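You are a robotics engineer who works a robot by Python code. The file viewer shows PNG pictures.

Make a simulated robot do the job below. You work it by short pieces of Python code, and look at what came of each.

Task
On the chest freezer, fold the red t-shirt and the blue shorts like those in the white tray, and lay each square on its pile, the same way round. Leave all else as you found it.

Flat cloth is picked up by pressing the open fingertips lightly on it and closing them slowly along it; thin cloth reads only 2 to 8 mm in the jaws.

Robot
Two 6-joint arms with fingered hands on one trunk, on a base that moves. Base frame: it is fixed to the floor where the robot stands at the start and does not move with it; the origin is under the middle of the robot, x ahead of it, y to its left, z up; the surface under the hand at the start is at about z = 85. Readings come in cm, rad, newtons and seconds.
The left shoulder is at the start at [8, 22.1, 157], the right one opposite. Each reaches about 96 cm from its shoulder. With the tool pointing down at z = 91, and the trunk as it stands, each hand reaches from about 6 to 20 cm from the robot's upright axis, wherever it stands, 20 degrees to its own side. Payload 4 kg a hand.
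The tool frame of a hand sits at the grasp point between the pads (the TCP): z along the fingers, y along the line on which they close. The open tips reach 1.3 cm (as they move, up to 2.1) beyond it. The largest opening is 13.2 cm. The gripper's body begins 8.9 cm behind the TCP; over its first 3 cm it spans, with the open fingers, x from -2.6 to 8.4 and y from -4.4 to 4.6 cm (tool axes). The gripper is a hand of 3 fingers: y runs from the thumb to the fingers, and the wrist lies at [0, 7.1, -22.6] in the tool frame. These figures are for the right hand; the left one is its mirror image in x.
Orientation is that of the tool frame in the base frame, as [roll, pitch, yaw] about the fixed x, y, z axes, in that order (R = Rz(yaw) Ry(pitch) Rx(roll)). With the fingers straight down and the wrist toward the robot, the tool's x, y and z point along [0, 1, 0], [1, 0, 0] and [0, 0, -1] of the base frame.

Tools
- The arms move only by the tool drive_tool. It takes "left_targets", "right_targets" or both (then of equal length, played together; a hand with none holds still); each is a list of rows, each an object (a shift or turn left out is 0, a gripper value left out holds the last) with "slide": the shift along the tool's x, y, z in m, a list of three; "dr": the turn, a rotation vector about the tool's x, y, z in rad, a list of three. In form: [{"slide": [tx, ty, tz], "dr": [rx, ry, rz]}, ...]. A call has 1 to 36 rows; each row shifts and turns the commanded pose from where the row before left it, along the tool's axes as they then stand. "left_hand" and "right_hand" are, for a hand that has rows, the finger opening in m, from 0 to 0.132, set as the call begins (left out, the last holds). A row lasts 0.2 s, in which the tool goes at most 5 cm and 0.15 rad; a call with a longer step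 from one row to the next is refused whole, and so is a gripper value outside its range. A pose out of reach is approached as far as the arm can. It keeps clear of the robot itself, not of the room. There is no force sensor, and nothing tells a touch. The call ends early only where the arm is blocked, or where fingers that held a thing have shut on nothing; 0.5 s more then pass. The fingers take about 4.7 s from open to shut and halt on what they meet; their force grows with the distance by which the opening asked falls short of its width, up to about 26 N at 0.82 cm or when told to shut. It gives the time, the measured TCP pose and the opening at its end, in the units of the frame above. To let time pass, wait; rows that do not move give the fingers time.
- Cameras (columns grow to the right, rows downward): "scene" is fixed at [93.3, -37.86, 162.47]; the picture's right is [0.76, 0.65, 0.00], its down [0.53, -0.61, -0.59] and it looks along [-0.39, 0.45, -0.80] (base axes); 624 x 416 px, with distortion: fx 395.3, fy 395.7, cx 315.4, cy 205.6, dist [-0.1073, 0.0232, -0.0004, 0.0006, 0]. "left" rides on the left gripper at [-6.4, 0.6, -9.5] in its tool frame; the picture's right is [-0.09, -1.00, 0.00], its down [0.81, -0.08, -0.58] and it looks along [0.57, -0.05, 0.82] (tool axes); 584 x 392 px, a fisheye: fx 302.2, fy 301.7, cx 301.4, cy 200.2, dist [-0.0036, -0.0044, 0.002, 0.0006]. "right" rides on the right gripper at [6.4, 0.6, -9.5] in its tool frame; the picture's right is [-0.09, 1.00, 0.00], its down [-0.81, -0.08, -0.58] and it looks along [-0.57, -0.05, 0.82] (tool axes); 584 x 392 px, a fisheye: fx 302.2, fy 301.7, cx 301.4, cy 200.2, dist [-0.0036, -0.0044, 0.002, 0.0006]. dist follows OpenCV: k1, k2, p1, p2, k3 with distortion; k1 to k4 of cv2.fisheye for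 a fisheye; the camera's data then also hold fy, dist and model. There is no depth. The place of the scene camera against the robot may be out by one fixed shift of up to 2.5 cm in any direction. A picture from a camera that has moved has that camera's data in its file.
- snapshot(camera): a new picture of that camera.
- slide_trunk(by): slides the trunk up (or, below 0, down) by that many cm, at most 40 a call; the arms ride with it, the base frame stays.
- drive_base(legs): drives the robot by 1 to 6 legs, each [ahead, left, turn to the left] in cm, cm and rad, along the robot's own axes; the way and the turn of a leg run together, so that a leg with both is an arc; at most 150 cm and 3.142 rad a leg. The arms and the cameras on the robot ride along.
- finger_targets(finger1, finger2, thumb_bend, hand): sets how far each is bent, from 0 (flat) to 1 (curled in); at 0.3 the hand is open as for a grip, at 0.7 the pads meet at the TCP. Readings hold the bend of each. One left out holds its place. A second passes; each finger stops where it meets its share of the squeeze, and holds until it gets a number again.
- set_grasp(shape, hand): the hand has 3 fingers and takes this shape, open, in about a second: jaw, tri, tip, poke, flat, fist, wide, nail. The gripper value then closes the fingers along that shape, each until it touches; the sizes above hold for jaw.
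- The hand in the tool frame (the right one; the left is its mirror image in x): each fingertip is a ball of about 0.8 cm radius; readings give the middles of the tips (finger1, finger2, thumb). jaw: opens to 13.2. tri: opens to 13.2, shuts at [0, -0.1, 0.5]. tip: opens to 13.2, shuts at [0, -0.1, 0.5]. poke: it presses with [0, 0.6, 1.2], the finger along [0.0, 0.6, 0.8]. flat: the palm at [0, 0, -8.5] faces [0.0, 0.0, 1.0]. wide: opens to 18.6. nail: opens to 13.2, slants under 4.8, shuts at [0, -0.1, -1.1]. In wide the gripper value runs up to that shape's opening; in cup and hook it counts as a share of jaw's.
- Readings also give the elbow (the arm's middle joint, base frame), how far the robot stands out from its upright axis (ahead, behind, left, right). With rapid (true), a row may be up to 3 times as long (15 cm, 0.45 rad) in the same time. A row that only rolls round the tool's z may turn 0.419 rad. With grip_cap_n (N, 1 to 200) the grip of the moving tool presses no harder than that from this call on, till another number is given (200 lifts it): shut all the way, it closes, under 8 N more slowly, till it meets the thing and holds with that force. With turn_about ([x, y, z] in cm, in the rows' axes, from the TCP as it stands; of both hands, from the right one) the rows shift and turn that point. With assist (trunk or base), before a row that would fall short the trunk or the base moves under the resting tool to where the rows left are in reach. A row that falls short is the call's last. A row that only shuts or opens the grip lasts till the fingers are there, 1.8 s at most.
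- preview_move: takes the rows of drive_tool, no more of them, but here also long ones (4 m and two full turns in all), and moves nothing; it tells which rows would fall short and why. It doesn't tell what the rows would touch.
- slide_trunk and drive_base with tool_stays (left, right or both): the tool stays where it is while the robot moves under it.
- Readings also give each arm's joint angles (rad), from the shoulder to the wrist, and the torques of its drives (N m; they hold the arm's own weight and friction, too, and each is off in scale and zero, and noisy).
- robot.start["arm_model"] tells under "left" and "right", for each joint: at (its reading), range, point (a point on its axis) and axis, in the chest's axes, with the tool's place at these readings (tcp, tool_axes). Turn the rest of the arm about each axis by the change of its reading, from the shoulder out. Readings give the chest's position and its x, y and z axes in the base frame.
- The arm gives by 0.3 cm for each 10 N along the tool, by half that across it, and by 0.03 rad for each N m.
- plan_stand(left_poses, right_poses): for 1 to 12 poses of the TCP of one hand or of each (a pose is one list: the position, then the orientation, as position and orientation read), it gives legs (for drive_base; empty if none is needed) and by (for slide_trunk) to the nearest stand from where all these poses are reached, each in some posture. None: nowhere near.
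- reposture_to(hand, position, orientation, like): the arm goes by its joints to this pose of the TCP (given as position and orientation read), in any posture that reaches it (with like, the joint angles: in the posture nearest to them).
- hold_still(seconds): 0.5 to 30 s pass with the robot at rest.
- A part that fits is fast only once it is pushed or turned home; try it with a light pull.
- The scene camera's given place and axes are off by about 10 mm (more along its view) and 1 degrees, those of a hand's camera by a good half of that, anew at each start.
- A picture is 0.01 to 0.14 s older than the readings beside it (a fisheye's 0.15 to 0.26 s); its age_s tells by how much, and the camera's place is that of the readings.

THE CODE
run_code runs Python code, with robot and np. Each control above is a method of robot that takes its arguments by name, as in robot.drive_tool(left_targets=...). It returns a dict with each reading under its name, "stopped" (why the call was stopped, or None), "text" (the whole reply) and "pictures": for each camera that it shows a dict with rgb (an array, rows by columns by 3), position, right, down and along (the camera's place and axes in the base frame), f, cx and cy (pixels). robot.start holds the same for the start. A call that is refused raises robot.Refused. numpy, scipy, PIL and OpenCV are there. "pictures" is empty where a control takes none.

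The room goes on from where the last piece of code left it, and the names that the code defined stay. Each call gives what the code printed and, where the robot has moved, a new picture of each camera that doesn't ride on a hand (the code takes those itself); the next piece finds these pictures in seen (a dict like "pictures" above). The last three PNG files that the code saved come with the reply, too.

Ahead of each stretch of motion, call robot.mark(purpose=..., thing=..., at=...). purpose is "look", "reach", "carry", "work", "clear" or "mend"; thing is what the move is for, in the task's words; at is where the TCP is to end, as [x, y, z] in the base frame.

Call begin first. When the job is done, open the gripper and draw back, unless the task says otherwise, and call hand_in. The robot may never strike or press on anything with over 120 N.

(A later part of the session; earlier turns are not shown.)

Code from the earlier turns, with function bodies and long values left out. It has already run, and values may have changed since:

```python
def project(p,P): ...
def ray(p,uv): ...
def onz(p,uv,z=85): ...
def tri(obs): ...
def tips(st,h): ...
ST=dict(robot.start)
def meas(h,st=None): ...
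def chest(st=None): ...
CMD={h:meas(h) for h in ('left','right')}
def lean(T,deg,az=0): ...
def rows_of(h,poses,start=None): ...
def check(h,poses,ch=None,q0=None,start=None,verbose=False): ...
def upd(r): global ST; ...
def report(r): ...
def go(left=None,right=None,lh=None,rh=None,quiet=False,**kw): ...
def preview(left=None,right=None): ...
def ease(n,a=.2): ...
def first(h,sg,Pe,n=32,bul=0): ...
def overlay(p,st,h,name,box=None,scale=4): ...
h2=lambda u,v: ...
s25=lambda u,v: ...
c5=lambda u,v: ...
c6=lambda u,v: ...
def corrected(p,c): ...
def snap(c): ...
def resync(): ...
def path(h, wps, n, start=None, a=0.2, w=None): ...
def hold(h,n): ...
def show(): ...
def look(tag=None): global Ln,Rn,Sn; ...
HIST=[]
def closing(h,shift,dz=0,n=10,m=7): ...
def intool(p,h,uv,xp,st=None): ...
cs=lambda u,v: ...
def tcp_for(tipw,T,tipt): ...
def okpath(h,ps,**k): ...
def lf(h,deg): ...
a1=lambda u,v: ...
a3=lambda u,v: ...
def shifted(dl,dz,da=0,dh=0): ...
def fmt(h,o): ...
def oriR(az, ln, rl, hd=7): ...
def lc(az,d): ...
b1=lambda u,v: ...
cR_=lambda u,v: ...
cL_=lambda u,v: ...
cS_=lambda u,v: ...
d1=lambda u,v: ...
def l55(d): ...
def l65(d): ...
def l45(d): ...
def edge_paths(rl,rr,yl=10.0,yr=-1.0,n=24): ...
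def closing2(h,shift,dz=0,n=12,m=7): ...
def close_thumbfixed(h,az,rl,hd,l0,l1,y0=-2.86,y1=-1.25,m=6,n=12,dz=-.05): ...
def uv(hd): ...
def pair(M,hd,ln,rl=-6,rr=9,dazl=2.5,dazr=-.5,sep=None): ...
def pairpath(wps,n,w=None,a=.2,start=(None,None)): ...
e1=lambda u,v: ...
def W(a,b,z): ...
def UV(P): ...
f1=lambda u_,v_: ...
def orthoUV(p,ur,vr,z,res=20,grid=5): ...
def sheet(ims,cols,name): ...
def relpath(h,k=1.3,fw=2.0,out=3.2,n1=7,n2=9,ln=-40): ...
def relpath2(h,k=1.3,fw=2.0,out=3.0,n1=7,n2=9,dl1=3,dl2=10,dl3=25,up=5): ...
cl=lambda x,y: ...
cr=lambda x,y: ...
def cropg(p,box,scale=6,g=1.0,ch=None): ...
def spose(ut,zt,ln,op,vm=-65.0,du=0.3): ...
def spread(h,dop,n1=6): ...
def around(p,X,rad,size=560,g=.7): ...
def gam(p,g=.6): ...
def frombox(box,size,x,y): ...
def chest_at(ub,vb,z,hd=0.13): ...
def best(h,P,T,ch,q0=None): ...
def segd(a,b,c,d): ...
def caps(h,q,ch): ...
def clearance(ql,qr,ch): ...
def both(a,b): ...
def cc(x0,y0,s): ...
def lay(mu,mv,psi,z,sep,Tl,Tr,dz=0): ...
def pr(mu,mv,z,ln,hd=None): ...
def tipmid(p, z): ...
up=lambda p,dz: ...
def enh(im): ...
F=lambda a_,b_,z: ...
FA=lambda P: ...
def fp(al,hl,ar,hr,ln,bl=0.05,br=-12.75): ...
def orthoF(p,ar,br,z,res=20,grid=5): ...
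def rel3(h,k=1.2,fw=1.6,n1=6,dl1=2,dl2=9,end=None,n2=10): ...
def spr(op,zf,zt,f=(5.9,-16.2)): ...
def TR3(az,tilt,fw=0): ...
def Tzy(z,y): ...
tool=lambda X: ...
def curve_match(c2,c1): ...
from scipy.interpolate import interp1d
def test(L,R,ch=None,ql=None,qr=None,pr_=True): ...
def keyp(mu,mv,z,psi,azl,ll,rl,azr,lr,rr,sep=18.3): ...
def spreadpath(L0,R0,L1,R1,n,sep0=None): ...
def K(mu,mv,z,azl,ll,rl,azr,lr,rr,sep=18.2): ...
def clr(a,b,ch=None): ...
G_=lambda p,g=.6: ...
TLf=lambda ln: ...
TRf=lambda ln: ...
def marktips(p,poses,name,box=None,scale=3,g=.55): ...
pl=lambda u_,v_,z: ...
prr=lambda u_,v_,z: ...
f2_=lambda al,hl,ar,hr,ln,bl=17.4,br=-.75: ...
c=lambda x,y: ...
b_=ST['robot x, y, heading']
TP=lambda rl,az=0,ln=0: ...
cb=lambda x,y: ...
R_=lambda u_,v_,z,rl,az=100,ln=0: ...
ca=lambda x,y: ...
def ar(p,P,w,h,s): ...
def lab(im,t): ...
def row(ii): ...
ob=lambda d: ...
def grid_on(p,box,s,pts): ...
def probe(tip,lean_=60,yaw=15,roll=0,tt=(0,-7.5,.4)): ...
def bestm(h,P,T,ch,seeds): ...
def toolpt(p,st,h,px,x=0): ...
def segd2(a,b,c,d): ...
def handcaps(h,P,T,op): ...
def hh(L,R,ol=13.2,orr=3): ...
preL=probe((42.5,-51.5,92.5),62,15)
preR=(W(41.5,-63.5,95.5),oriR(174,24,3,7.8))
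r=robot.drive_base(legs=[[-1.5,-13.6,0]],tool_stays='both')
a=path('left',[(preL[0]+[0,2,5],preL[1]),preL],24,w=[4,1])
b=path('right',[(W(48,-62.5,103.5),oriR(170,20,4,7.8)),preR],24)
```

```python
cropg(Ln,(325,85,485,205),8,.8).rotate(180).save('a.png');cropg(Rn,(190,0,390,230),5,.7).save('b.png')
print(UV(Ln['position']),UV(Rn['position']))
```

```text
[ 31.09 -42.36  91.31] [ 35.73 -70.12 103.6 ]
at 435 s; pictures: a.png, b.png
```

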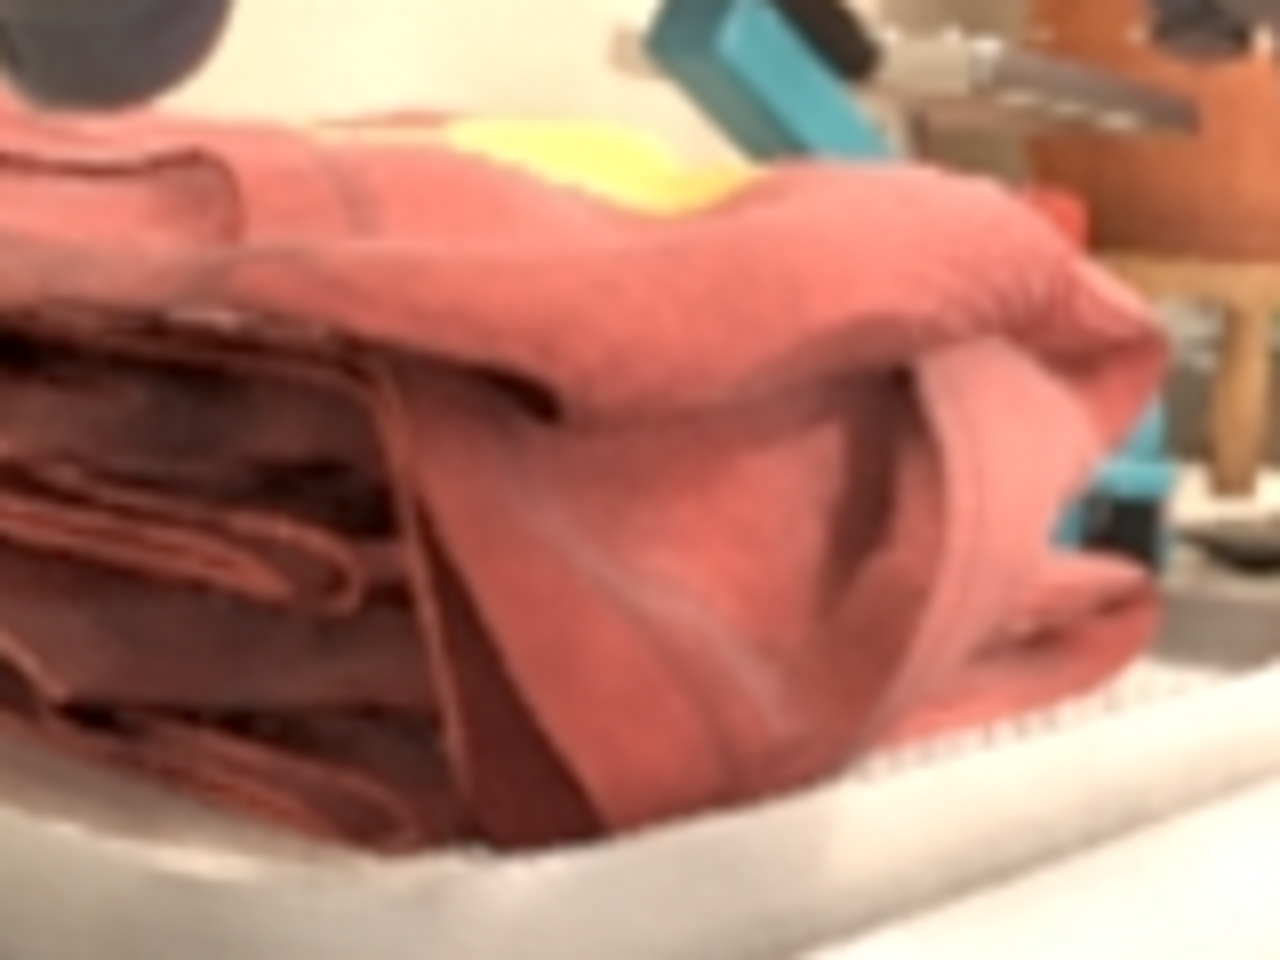

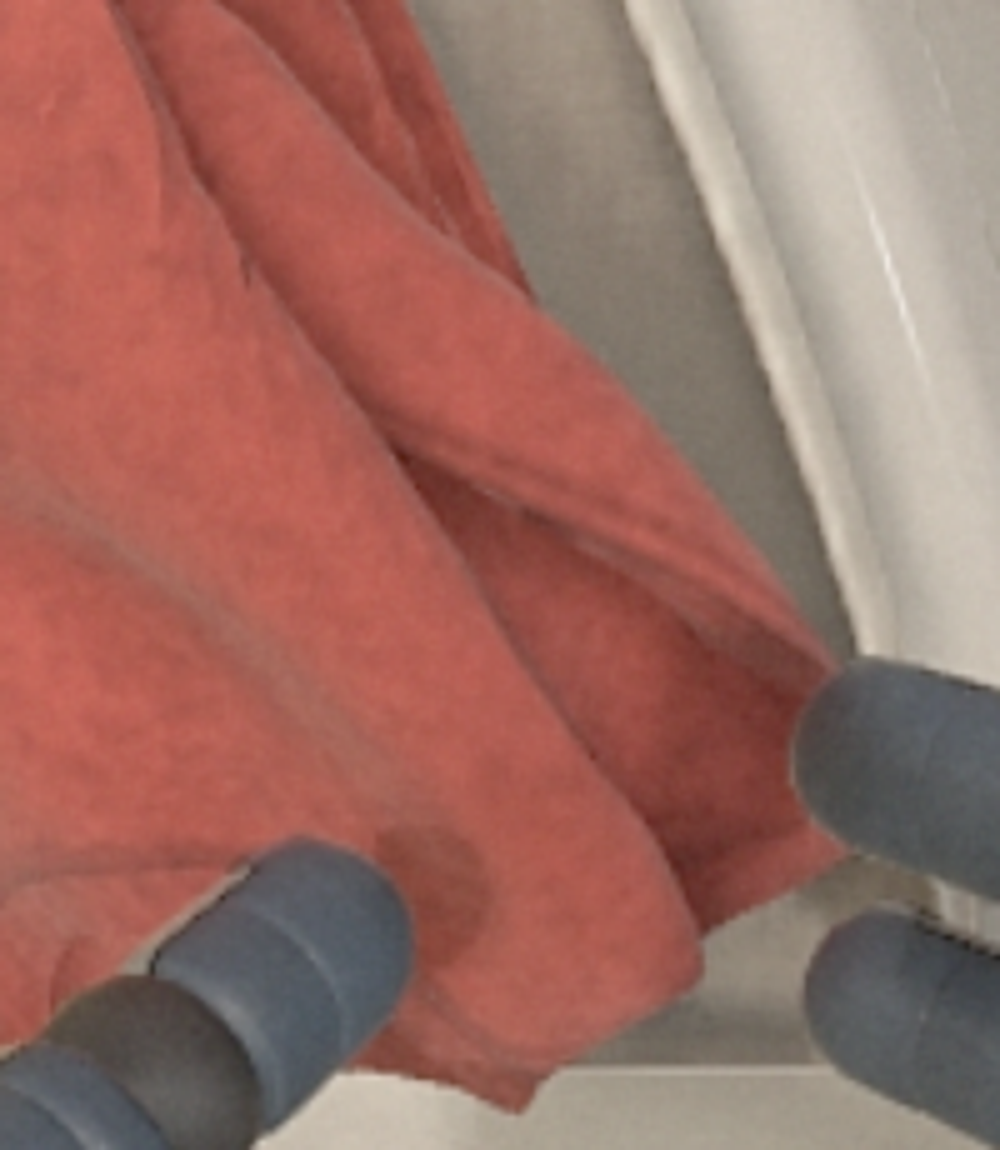

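```python
ca=lambda x,y:np.array([485-x/8,205-y/8]);cb=lambda x,y:np.array([190+x/5,y/5])
def curve_tri(pa,qa,pb,qb):
    fb=interp1d(np.linspace(0,1,len(qb)),np.array(qb),axis=0)(np.linspace(0,1,150))
    for q in qa:
        e,X=min(((np.linalg.norm(project(pa,X)-q),X) for X in (tri([(pa,q),(pb,b)])[0] for b in fb)),key=lambda r:r[0]);print('   ',np.round(UV(X),1),round(e,1))
print('S',np.round(UV(tri([(Ln,ca(562,405)),(Rn,cb(700,965))])[0]),1),tri([(Ln,ca(562,405)),(Rn,cb(700,965))])[1])
print('top edge');curve_tri(Ln,[ca(*q) for q in [(570,405),(680,400),(780,365),(860,315),(950,290)]],Rn,[cb(*q) for q in [(700,965),(640,820),(520,650),(440,520),(330,370),(240,250),(160,100)]])
print('seam');curve_tri(Ln,[ca(*q) for q in [(925,370),(955,470),(950,570),(900,680),(840,760)]],Rn,[cb(*q) for q in [(350,400),(480,470),(600,535),(720,605),(830,680)]])
for nm,q in dict(mouthtop=(420,490),inner=(455,760),outer=(560,760),hinge=(385,375),piletop=(358,570)).items():
    d=ray(Ln,ca(*q))[0];P=Ln['position'];t=(-58.2-UV(P)[1])/UV(d)[1];print(nm,np.round(UV(P+d*t),1))
d=ray(Ln,ca(640,245))[0];print('top surf',[np.round(UV(P+d*t),1) for t in (23,25,27)])
```

```text
S [ 44.3 -58.5  89.8] [0.8, 0.8]
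top edge
    [ 44.4 -58.8  89.7] 0.1
    [ 44.3 -60.3  89.8] 0.1
    [ 44.3 -61.9  90.1] 0.1
    [ 44.1 -63.   90.7] 0.0
    [ 44.3 -65.   91. ] 0.0
seam
    [ 45.6 -66.9  90. ] 0.8
    [ 43.6 -64.3  89.1] 0.0
    [ 42.5 -62.3  88.4] 0.0
    [ 42.3 -61.2  87.5] 0.1
    [ 42.6 -60.8  86.7] 0.0
mouthtop [ 45.5 -58.2  88.9]
inner [ 45.  -58.2  86.6]
outer [ 43.8 -58.2  86.8]
hinge [ 46.1 -58.2  89.8]
piletop [ 46.2 -58.2  88. ]
top surf [array([ 45.1, -60.6,  91.2]), array([ 46.3, -62.2,  91.2]), array([ 47.6, -63.7,  91.1])]
at 435 s; pictures: none, as the robot has not moved
```

```python
TRp=oriR(178,25,0,7.8);FT=[0,2.38,.51]
rp=lambda u_,v_,z:(tcp_for(W(u_,v_,z),TRp,FT),TRp)
b=path('right',[rp(42.3,-62,91.3),rp(42.9,-62,89.8),rp(43.3,-62,89.35)],9,w=[2.5,1.5,1])
a=[CMD['left']]*len(b);print(min(hh(x,y) for x,y in zip(a,b)))
if both(a,b):
    robot.mark(purpose='mend',thing='red t-shirt (lift the top half)',at=list(map(float,b[-1][0])))
    go(right=b);robot.hold_still(seconds=.5);show();look();print(np.round([UV(t) for t in tips(ST,'right')],1))
    cropg(Ln,(325,85,485,205),8,.8).rotate(180).save('a.png')
```

```text
(6.8, 'thumb', 'f2')
left n 9 maxerr 0.000 margin 0.67 j2 row0 step 0.0cm 0.000rad dq 0.00 qend [-1.05 -0.48  0.    1.55 -1.73 -0.48  0.06]
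right n 9 maxerr 0.000 margin 0.36 j4 row0 step 1.2cm 0.029rad dq 0.04 qend [-0.45 -0.53  0.    1.75 -1.3  -0.53 -1.54]
clearance (np.float64(5.4), 'tips', 'knuckles')
t 437.0 stopped None
  left [ 42.05 -47.82  92.61] err [ 0.    0.02 -0.08] rot 0.002 open 13.1
  right [ 53.31 -55.65  90.66] err [ 0.05  0.04 -0.14] rot 0.008 open 3.09
left [[-1.24, 7.38, 0.54], [1.13, 7.4, 0.6], [0.0, -7.48, 0.41]] [0.3, 0.3, 0.31] [0.28, -0.59, -0.46, 8.44, -0.33, -0.36, 0.11] tipz [91.26 93.33 92.42]
right [[1.17, 2.29, 0.53], [-1.19, 2.46, 0.49], [0.04, -2.45, 0.37]] [0.61, 0.61, 0.6] [0.92, -2.59, -1.61, 7.49, -0.38, 0.15, -0.05] tipz [89.13 89.28 91.35]
[[ 43.3 -63.1  89.1]
 [ 43.5 -60.8  89.3]
 [ 47.6 -62.8  91.3]]
at 438 s; pictures: scene, left.png, right.png, a.png
```

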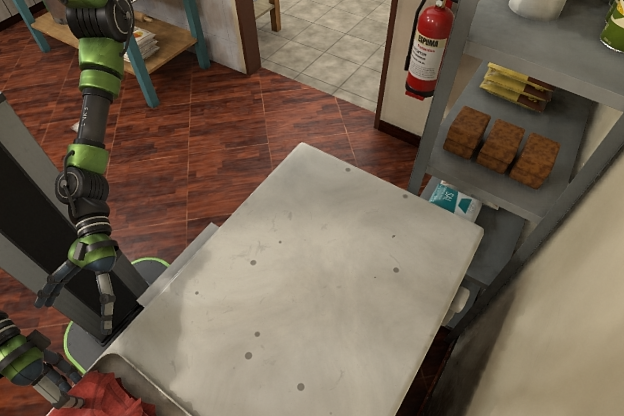

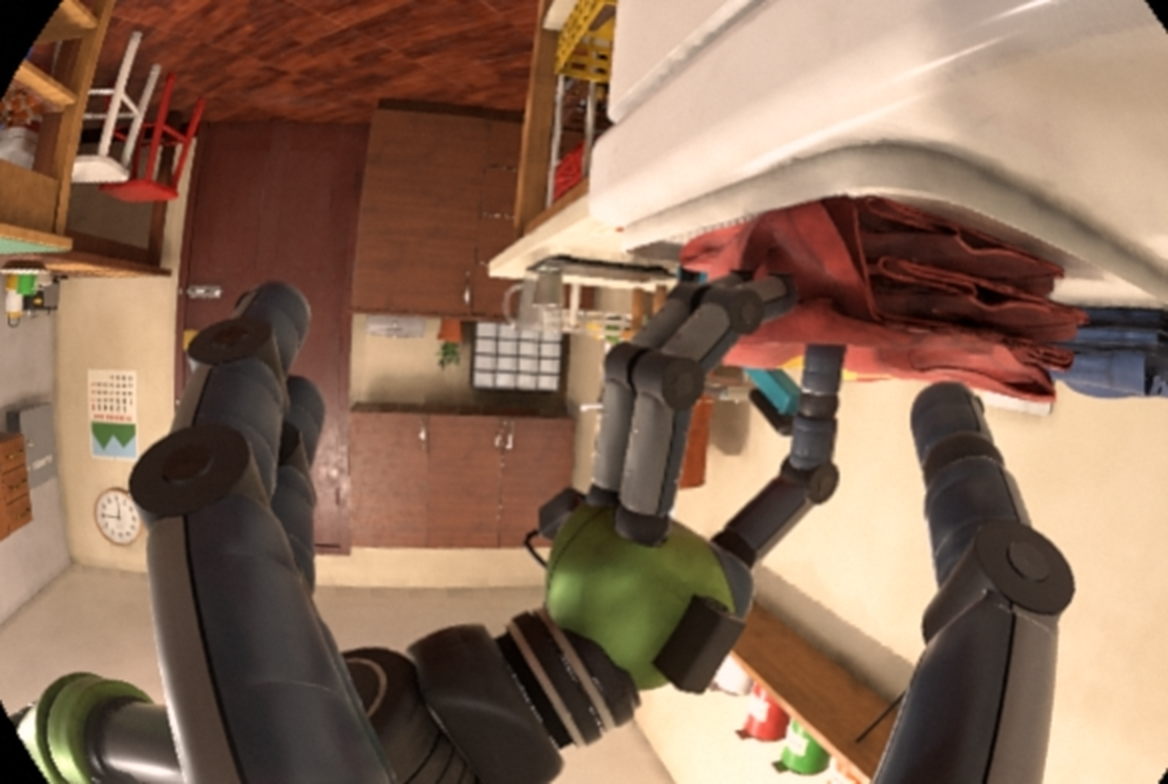

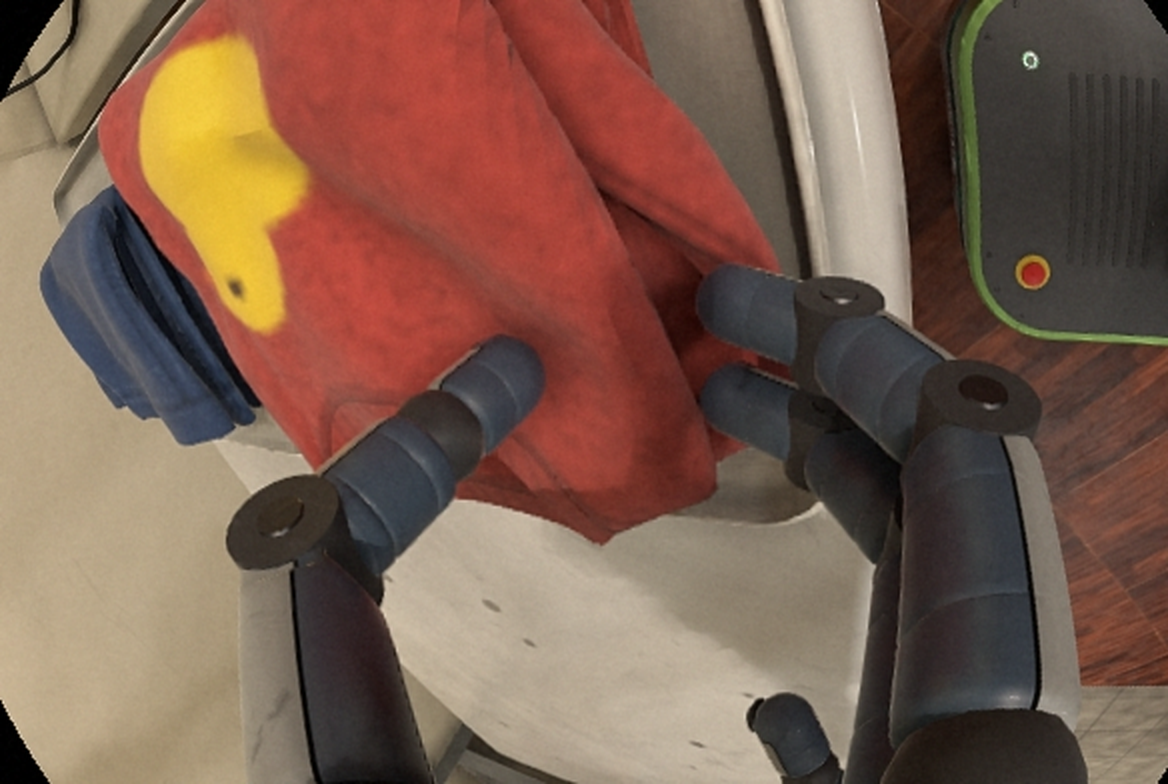

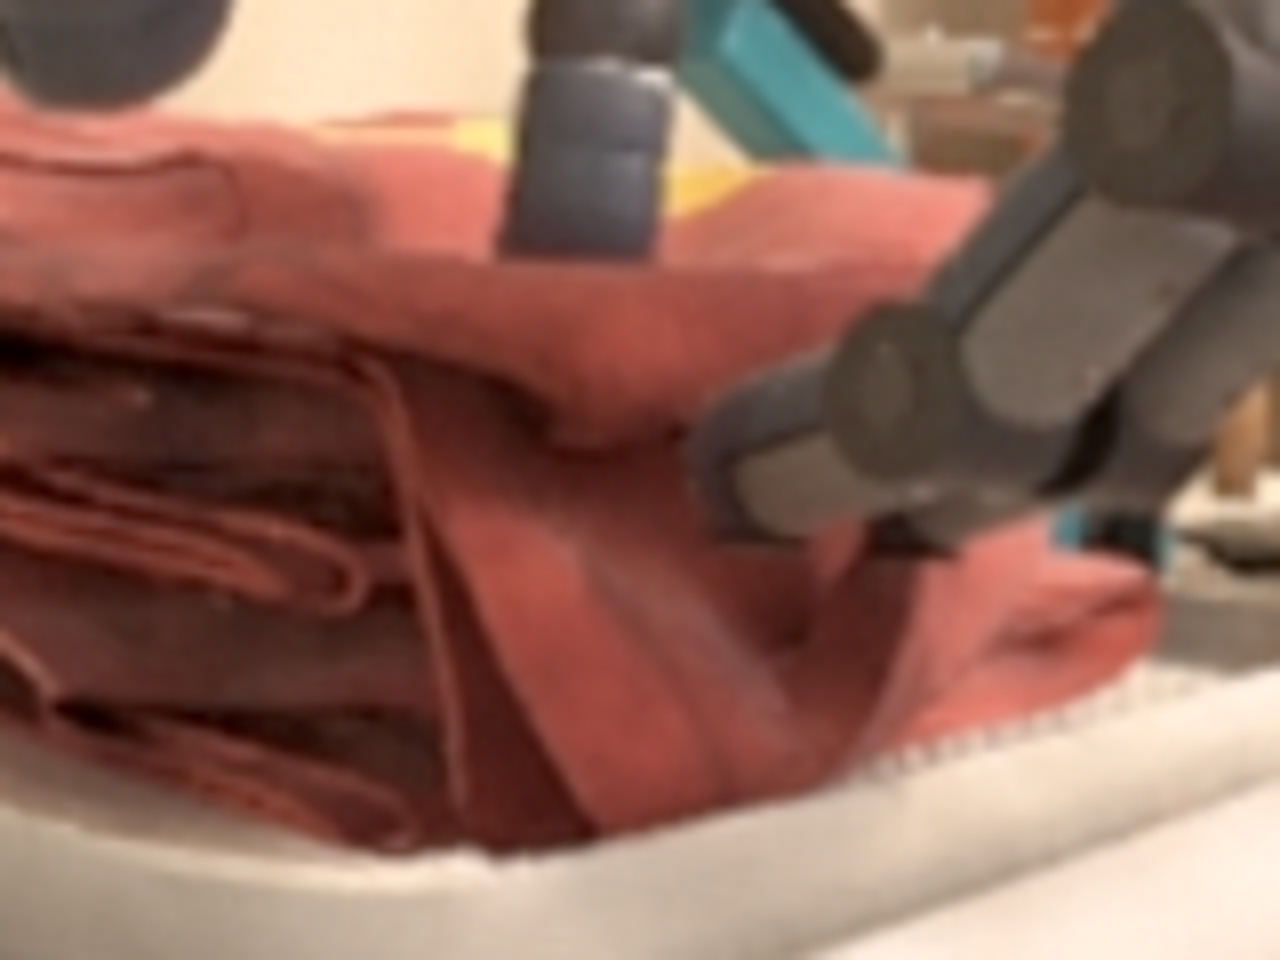

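```python
P,T=CMD['right']
b=[(P-T[:,1]*1.5*min(1,(i+1)/6)+np.array([0,0,.35*max(0,min(1,(i-2)/3))]),T) for i in range(8)]
go(right=b,rh=0,grip_cap_n=8);show();look();print(np.round([UV(t) for t in tips(ST,'right')],1))
cropg(Ln,(325,85,485,205),8,.8).rotate(180).save('a.png')
```

```text
t 439.6 stopped None
  left [ 42.05 -47.82  92.61] err [ 0.    0.02 -0.08] rot 0.002 open 13.1
  right [ 54.65 -55.75  91.71] err [ 0.03  0.01 -0.07] rot 0.008 open 0.0
left [[-1.24, 7.38, 0.54], [1.13, 7.4, 0.6], [0.0, -7.48, 0.41]] [0.3, 0.3, 0.31] [0.13, -0.68, -0.57, 8.22, -0.37, -0.35, 0.09] tipz [91.26 93.33 92.42]
right [[1.24, 0.63, 0.68], [-1.24, 0.59, 0.5], [-0.02, -1.06, 0.53]] [0.71, 0.7, 0.7] [-0.04, -2.1, -1.0, 6.68, -0.4, 0.12, 0.22] tipz [90.73 91.11 91.67]
[[ 46.1 -63.8  90.7]
 [ 46.5 -61.3  91.1]
 [ 47.8 -62.8  91.7]]
at 440 s; pictures: scene, left.png, right.png, a.png
```

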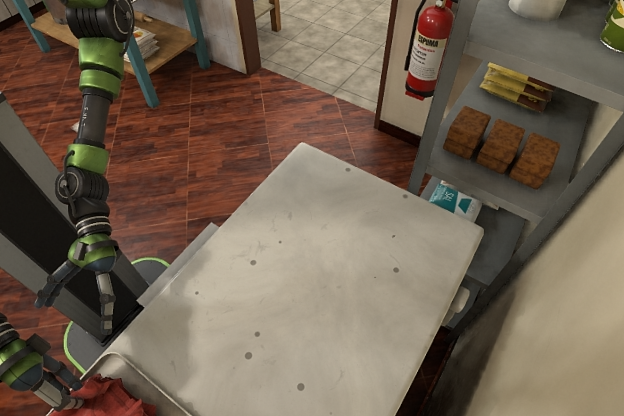

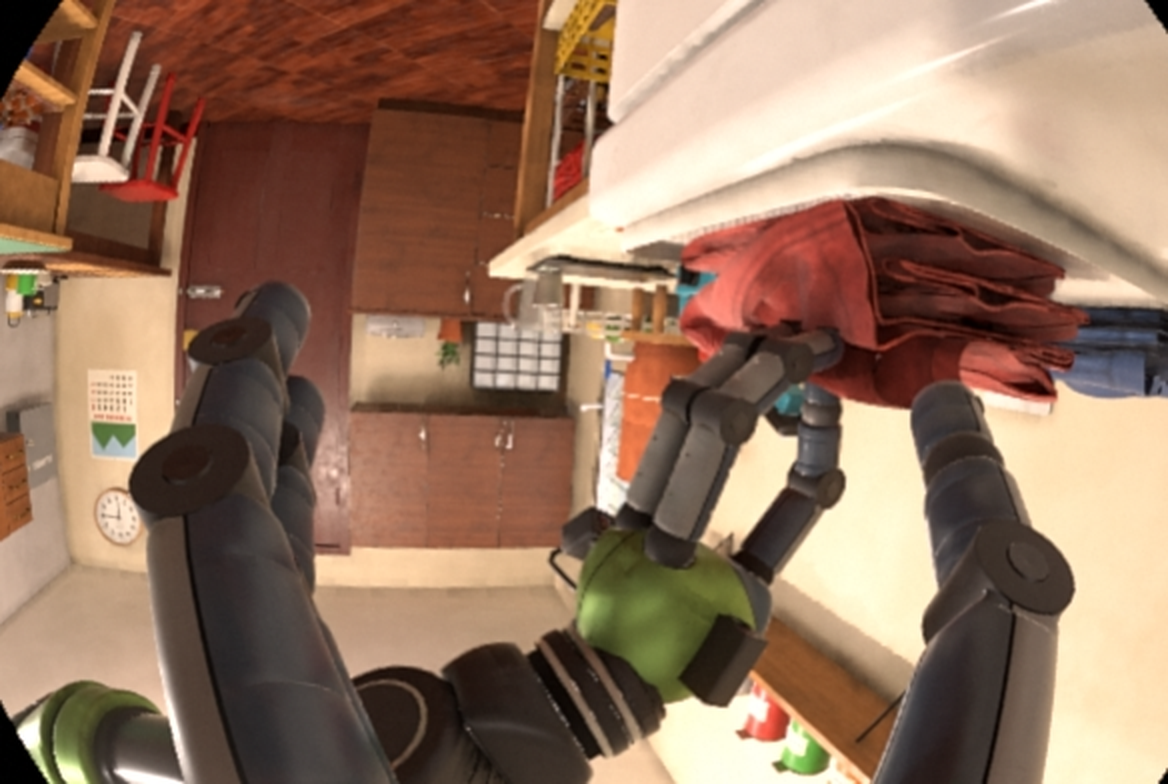

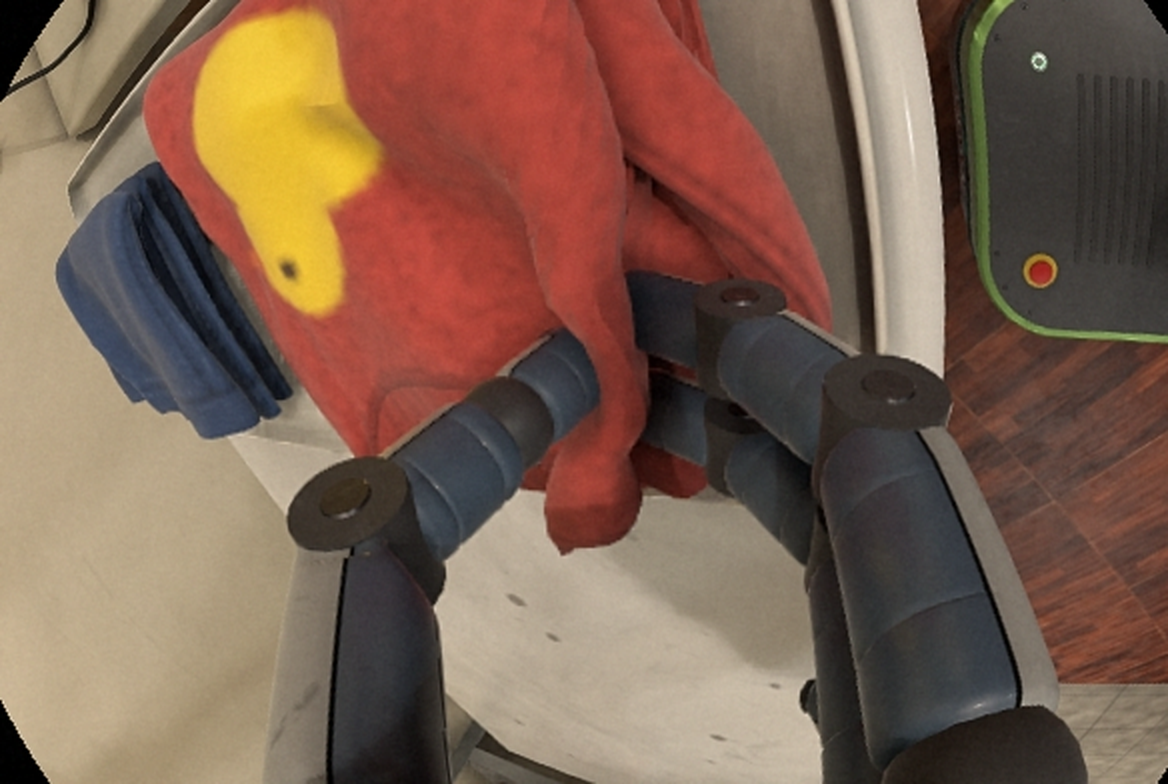

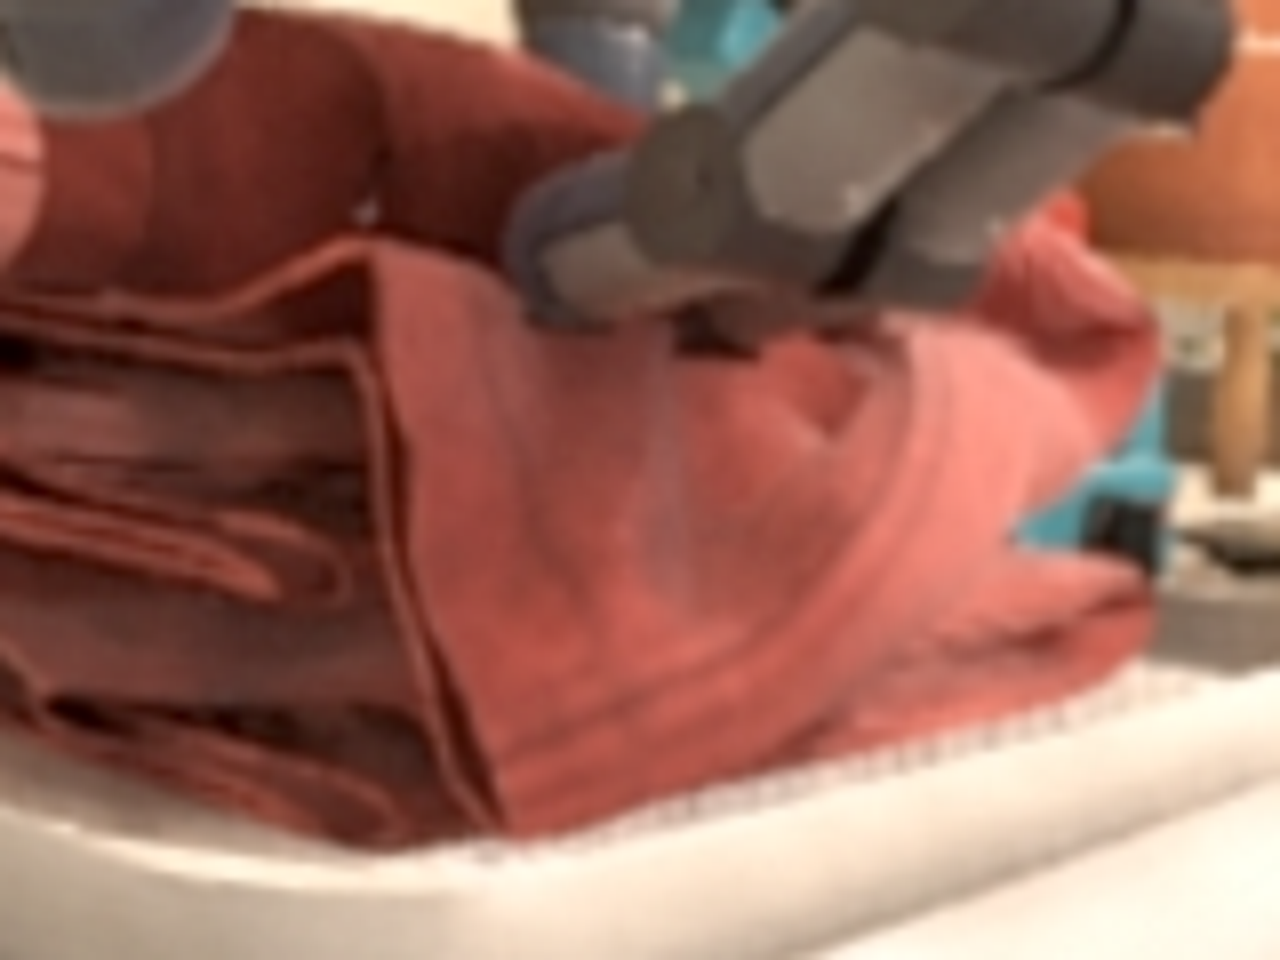

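```python
P0R=CMD['right']
b=path('right',[(W(47.1,-63,94.6),oriR(178,22,2,7.8)),(W(48.4,-64.2,97.8),oriR(176,16,5,7.8))],11)
a=[CMD['left']]*len(b);print(min(hh(x,y,13.2,0) for x,y in zip(a,b)),UV(P0R[0]))
if both(a,b):
    go(right=b);robot.hold_still(seconds=.5);show();look()
    cropg(Ln,(325,85,485,245),7,.8).rotate(180).save('a.png')
```

```text
(7.1, 'thumb', 'f2') [ 46.55 -62.66  91.78]
left n 11 maxerr 0.000 margin 0.67 j2 row0 step 0.0cm 0.000rad dq 0.00 qend [-1.05 -0.48  0.    1.55 -1.73 -0.48  0.06]
right n 11 maxerr 0.000 margin 0.31 j4 row10 step 0.8cm 0.026rad dq 0.11 qend [-0.17 -0.49  0.    2.01 -0.37 -0.61 -2.51]
clearance (np.float64(6.4), 'tips', 'knuckles')
t 442.8 stopped None
  left [ 42.06 -47.81  92.61] err [ 0.01  0.03 -0.08] rot 0.002 open 13.1
  right [ 56.67 -57.    97.69] err [ 0.    0.04 -0.11] rot 0.005 open 0.0
left [[-1.24, 7.38, 0.54], [1.13, 7.4, 0.6], [0.0, -7.48, 0.41]] [0.3, 0.3, 0.31] [0.34, -0.53, -0.6, 8.23, -0.35, -0.3, 0.13] tipz [91.26 93.33 92.42]
right [[1.24, 0.63, 0.68], [-1.24, 0.59, 0.5], [-0.01, -0.98, 0.51]] [0.71, 0.7, 0.7] [1.23, -1.21, -0.95, 7.82, 0.0, 0.59, 0.06] tipz [96.7  97.24 97.45]
at 443 s; pictures: scene, left.png, right.png, a.png
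```

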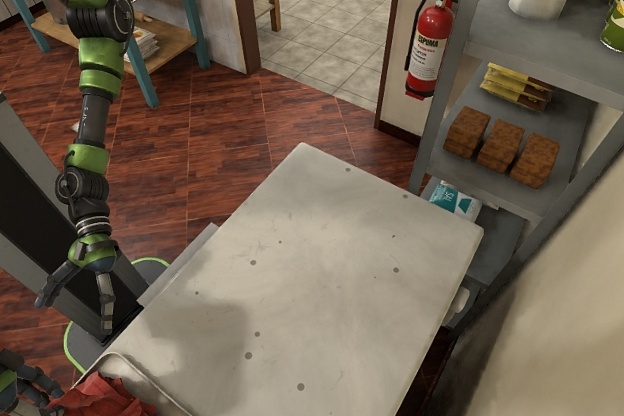

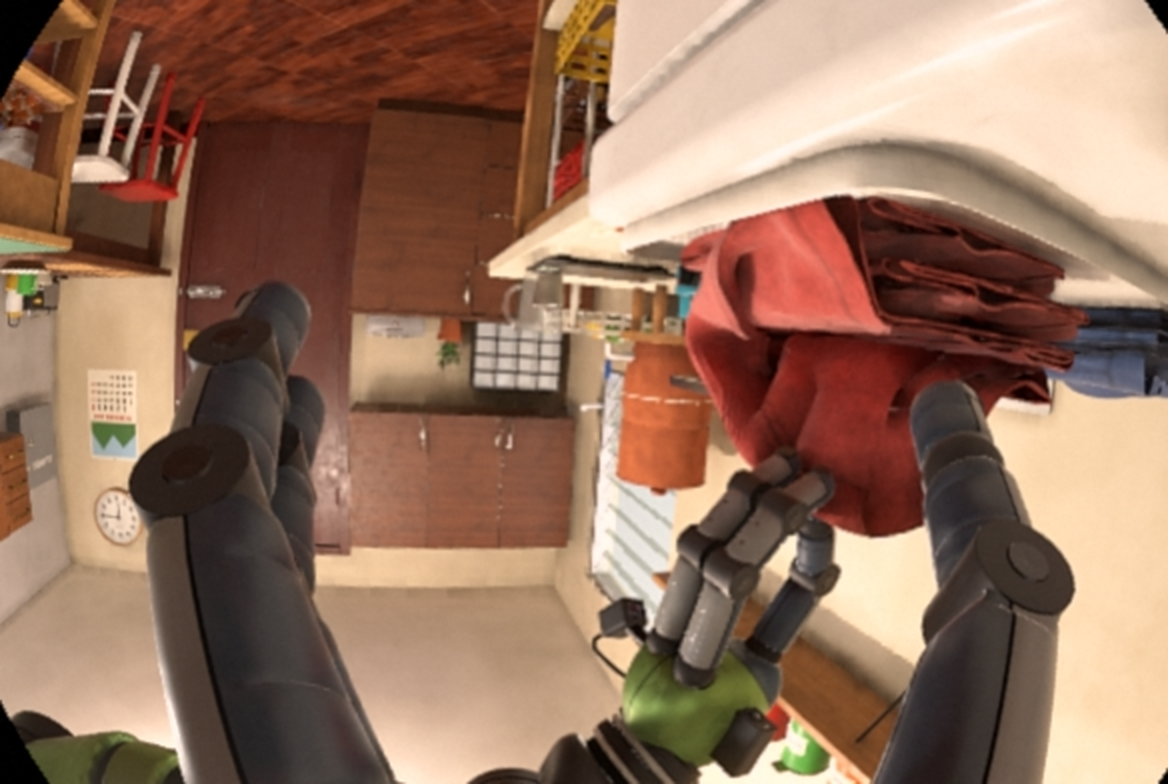

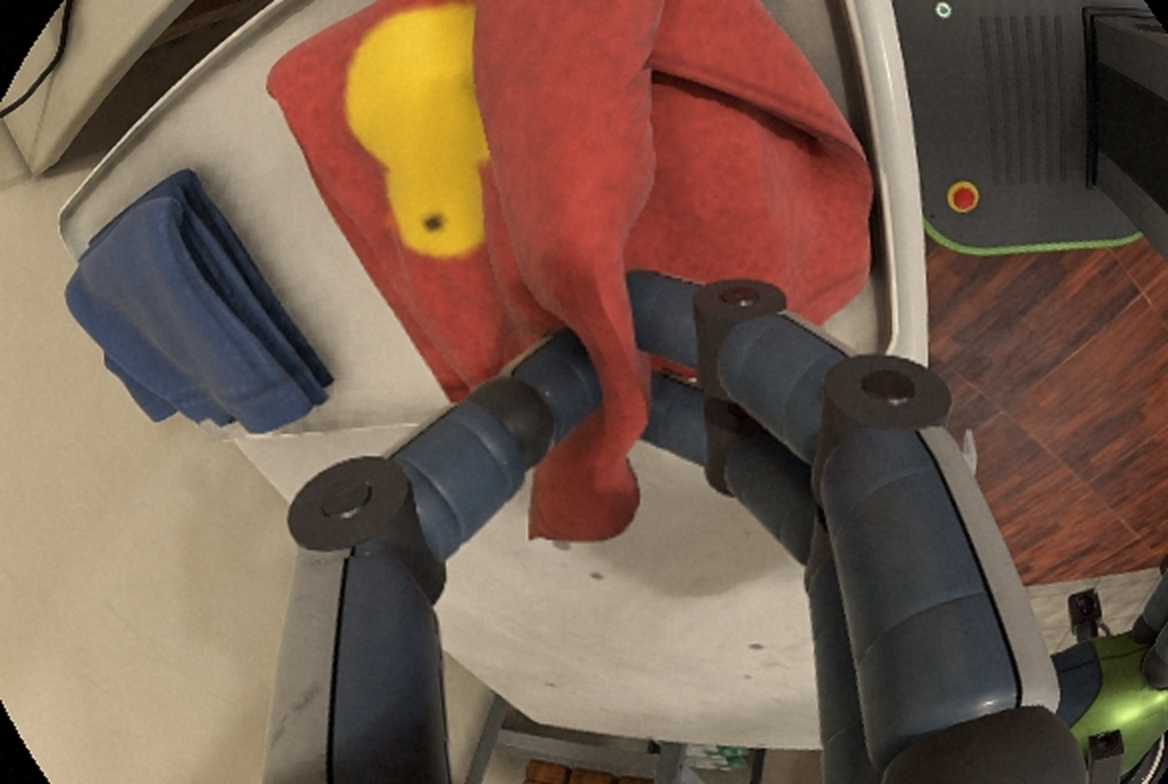

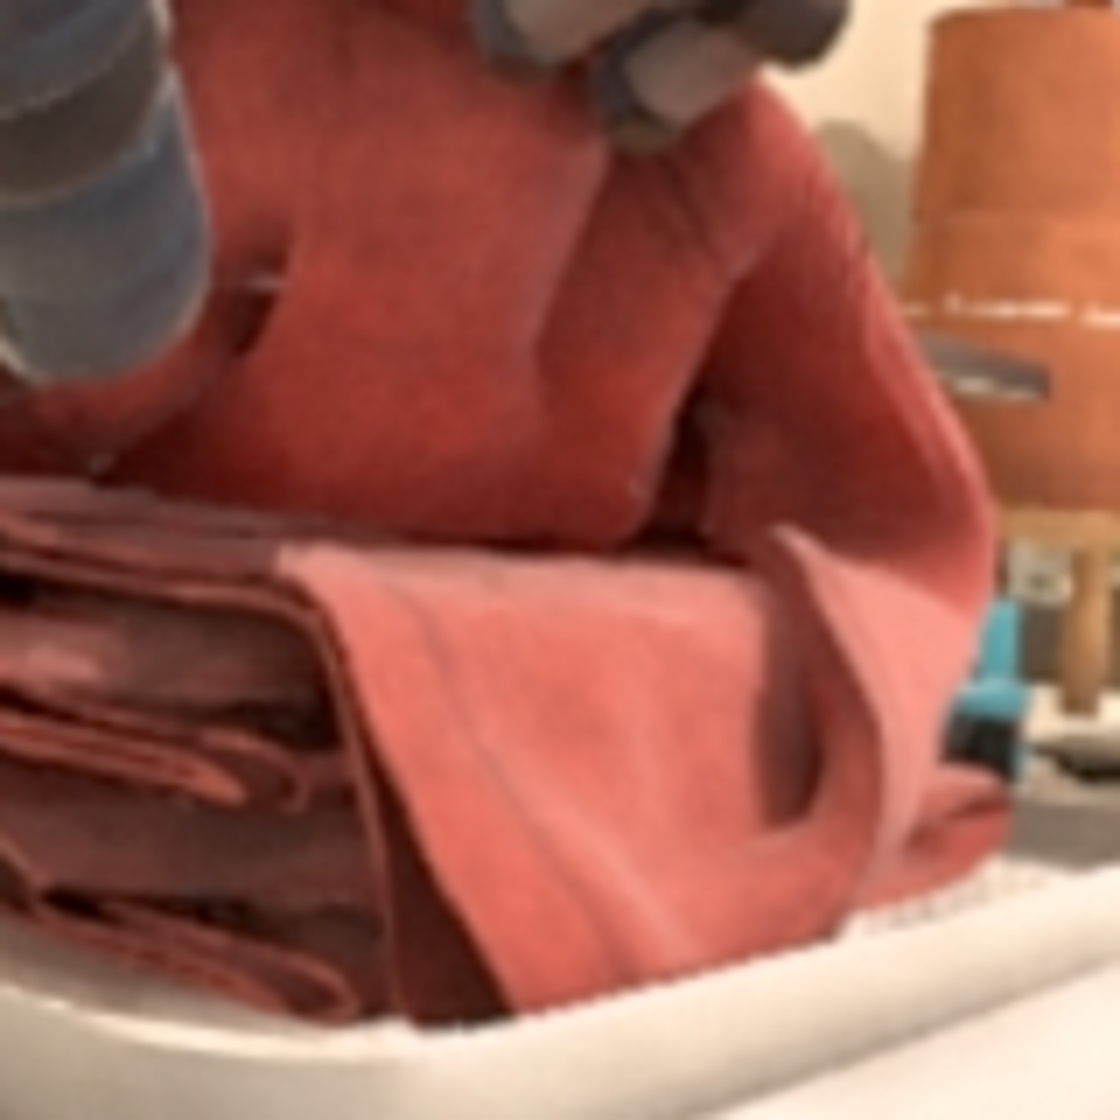

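```python
ca=lambda x,y:np.array([485-x/7,245-y/7])
for nm,q in dict(mouthtop=(368,760),inner=(398,1000),outer=(512,1000),hinge=(310,615),topl=(280,555)).items():
    d=ray(Ln,ca(*q))[0];P=Ln['position'];t=(-58.2-UV(P)[1])/UV(d)[1];print(nm,np.round(UV(P+d*t),1))
TTh=(0,-7.48,.41)
a=path('left',[probe((43.6,-55.3,89.3),66,12,tt=TTh),probe((44.2,-57.1,86.9),70,12,tt=TTh)],10,w=[2,1.5])
b=[CMD['right']]*len(a);print(min(hh(x,y,13.2,0) for x,y in zip(a,b)))
print([(n,np.round(UV(p),1),np.round(UV(q),1)) for p,q,r,n in handcaps('left',*a[-1],13.2)])
for st,l,r_,s in HIST[-3:-2]:
    print('rim',np.round([UV(onz(r_,h2(*q),87)[0]) for q in [(818,505),(790,520),(740,522),(690,515),(810,250)]],1))
print(np.round([UV(tri([(HIST[-4][2],h2(*q)),(HIST[-3][2],h2(*q2))])[0]) for q,q2 in [((591,443),(604,545))]],1))
```

```text
mouthtop [ 45.5 -58.2  88.3]
inner [ 45.  -58.2  86. ]
outer [ 43.5 -58.2  86.3]
hinge [ 46.5 -58.2  89.7]
topl [ 47.  -58.2  90.2]
(9.4, 'thumb', 'f2')
[('thumb', array([ 44.2, -57.1,  86.9]), array([ 42.6, -52. ,  88.8])), ('thumb0', array([ 42.6, -52. ,  88.8]), array([ 37.8, -48.5,  90.5])), ('f1', array([ 29.5, -59.9,  85.7]), array([ 28.9, -54.6,  87.7])), ('f2', array([ 29.7, -60.7,  88. ]), array([ 29. , -55.4,  89.9])), ('f0', array([ 28.9, -55. ,  88.8]), array([ 31.9, -49.7,  90.5])), ('body', array([ 34.5, -47.2,  91.1]), array([ 25.7, -39.5,  94.6])), ('cam', array([ 34.7, -48.2,  90.8]), array([ 33.7, -46.6,  84.6]))]
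rim [[ 42.5 -55.   87. ]
 [ 43.4 -54.2  87. ]
 [ 45.1 -53.8  87. ]
 [ 46.9 -53.9  87. ]
 [ 42.  -63.2  87. ]]
[[ 47.6 -56.5  90.6]]
at 443 s; pictures: none, as the robot has not moved
```

```python
cropg(Rn,(300,0,480,230),5,.7).save('b.png')
print('outer hem');curve_tri(Ln,[ca(*q) for q in [(515,1005),(480,945),(440,880),(385,770),(330,620)]],Rn,[h2(*q) for q in [(872,270),(866,288),(840,308),(815,325),(740,365),(690,385)]])
print('seam');curve_tri(Ln,[ca(*q) for q in [(790,535),(850,650),(885,760),(870,880)]],Rn,[h2(*q) for q in [(650,68),(720,85),(790,115),(850,150),(870,190)]])
```

```text
outer hem
    [ 43.3 -57.9  86.4] 0.0
    [ 43.7 -57.9  86.9] 0.0
    [ 44.3 -57.9  87.4] 0.1
    [ 45.1 -58.   88.3] 0.2
    [ 46.3 -58.4  89.6] 0.1
seam
    [ 46.8 -68.2  90.9] 0.1
    [ 44.6 -66.3  89.5] 0.0
    [ 43.1 -64.5  88.4] 0.0
    [ 42.9 -64.   87. ] 0.5
at 443 s; pictures: b.png
```

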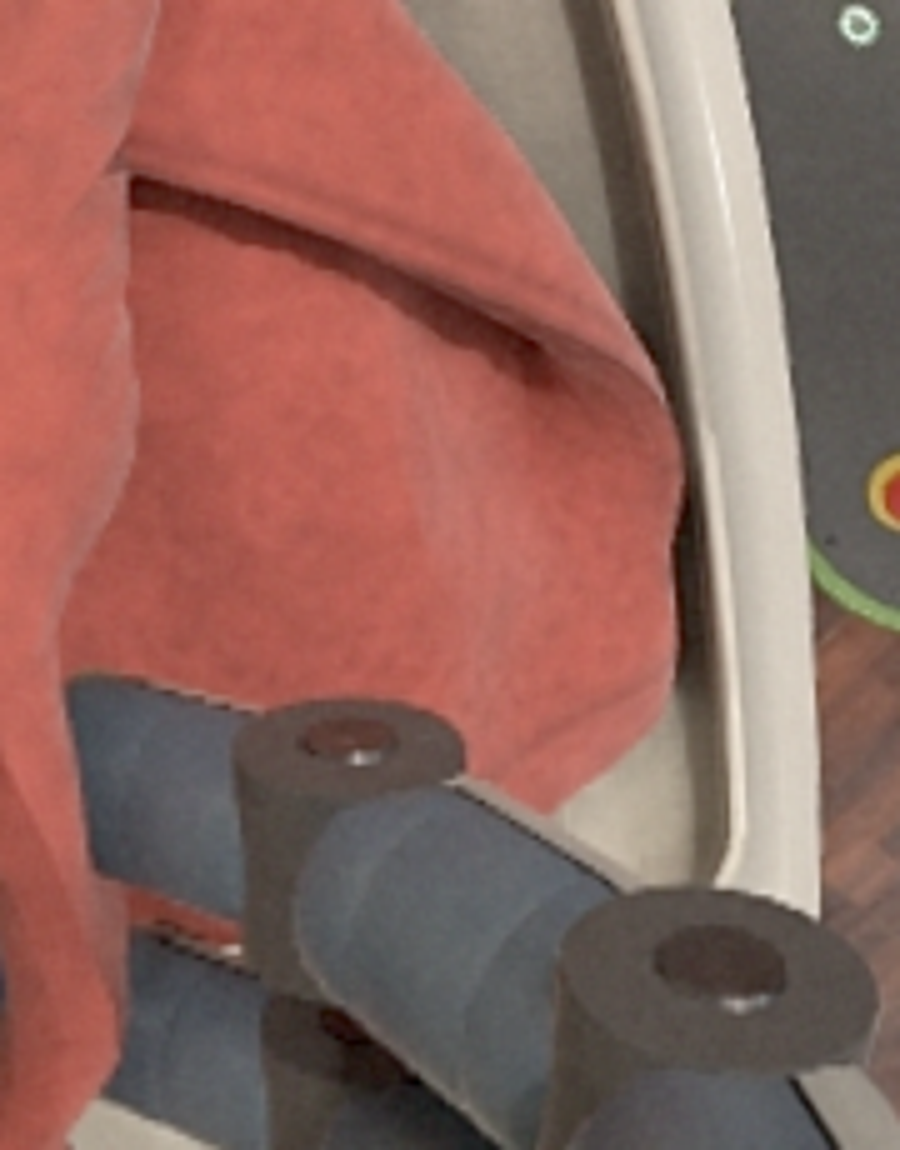

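```python
pb_=lambda u_,v_,z,l,y=12:probe((u_,v_,z),l,y,tt=TTh)
a=path('left',[pb_(44.0,-55.0,89.4,59),pb_(44.3,-56.7,87.0,57),pb_(44.3,-57.6,86.45,58),pb_(44.2,-59.0,86.45,63),pb_(44.0,-59.9,86.8,68)],18,w=[3,2.5,1.5,2,2])
b=[CMD['right']]*len(a);print(min(hh(x,y,13.2,0) for x,y in zip(a,b)))
print([(n,np.round(UV(p),1),np.round(UV(q),1)) for p,q,r,n in handcaps('left',*a[-1],13.2) if n=='cam'])
if both(a,b):
    robot.mark(purpose='mend',thing='red t-shirt (fold the hem corner back in)',at=list(map(float,a[-1][0])))
    go(left=a);robot.hold_still(seconds=.5);show();look();print(np.round([UV(t) for t in tips(ST,'left')],1))
    cropg(Rn,(300,0,500,230),5,.7).save('b.png')
```

```text
(9.2, 'thumb', 'f2')
[('cam', array([ 34.5, -51.1,  91.1]), array([ 33.5, -49.3,  85. ]))]
left n 18 maxerr 0.000 margin 0.67 j5 row17 step 1.1cm 0.033rad dq 0.11 qend [-1.12 -0.18  0.    1.04 -2.19 -0.59  0.62]
right n 18 maxerr 0.000 margin 0.31 j4 row0 step 0.0cm 0.000rad dq 0.00 qend [-0.17 -0.49  0.    2.01 -0.37 -0.61 -2.51]
clearance (np.float64(11.5), 'knuckles', 'tips')
t 447.3 stopped None
  left [ 44.59 -55.61  86.89] err [ 0.03 -0.06 -0.06] rot 0.006 open 13.1
  right [ 56.7  -57.03  97.67] err [ 0.03  0.01 -0.13] rot 0.005 open 0.0
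left [[-1.24, 7.38, 0.54], [1.13, 7.4, 0.6], [0.0, -7.48, 0.41]] [0.3, 0.3, 0.31] [0.01, 4.04, -0.68, 7.16, -0.18, -0.79, 0.04] tipz [85.52 87.7  86.75]
right [[1.22, 0.46, 0.75], [-1.24, 0.59, 0.5], [-0.01, -0.98, 0.51]] [0.71, 0.7, 0.7] [0.79, -1.39, -1.17, 8.53, -0.09, 0.75, 0.15] tipz [96.66 97.22 97.43]
[[ 29.4 -62.7  85.5]
 [ 29.6 -63.7  87.7]
 [ 44.  -59.9  86.7]]
at 448 s; pictures: scene, left.png, right.png, b.png
```

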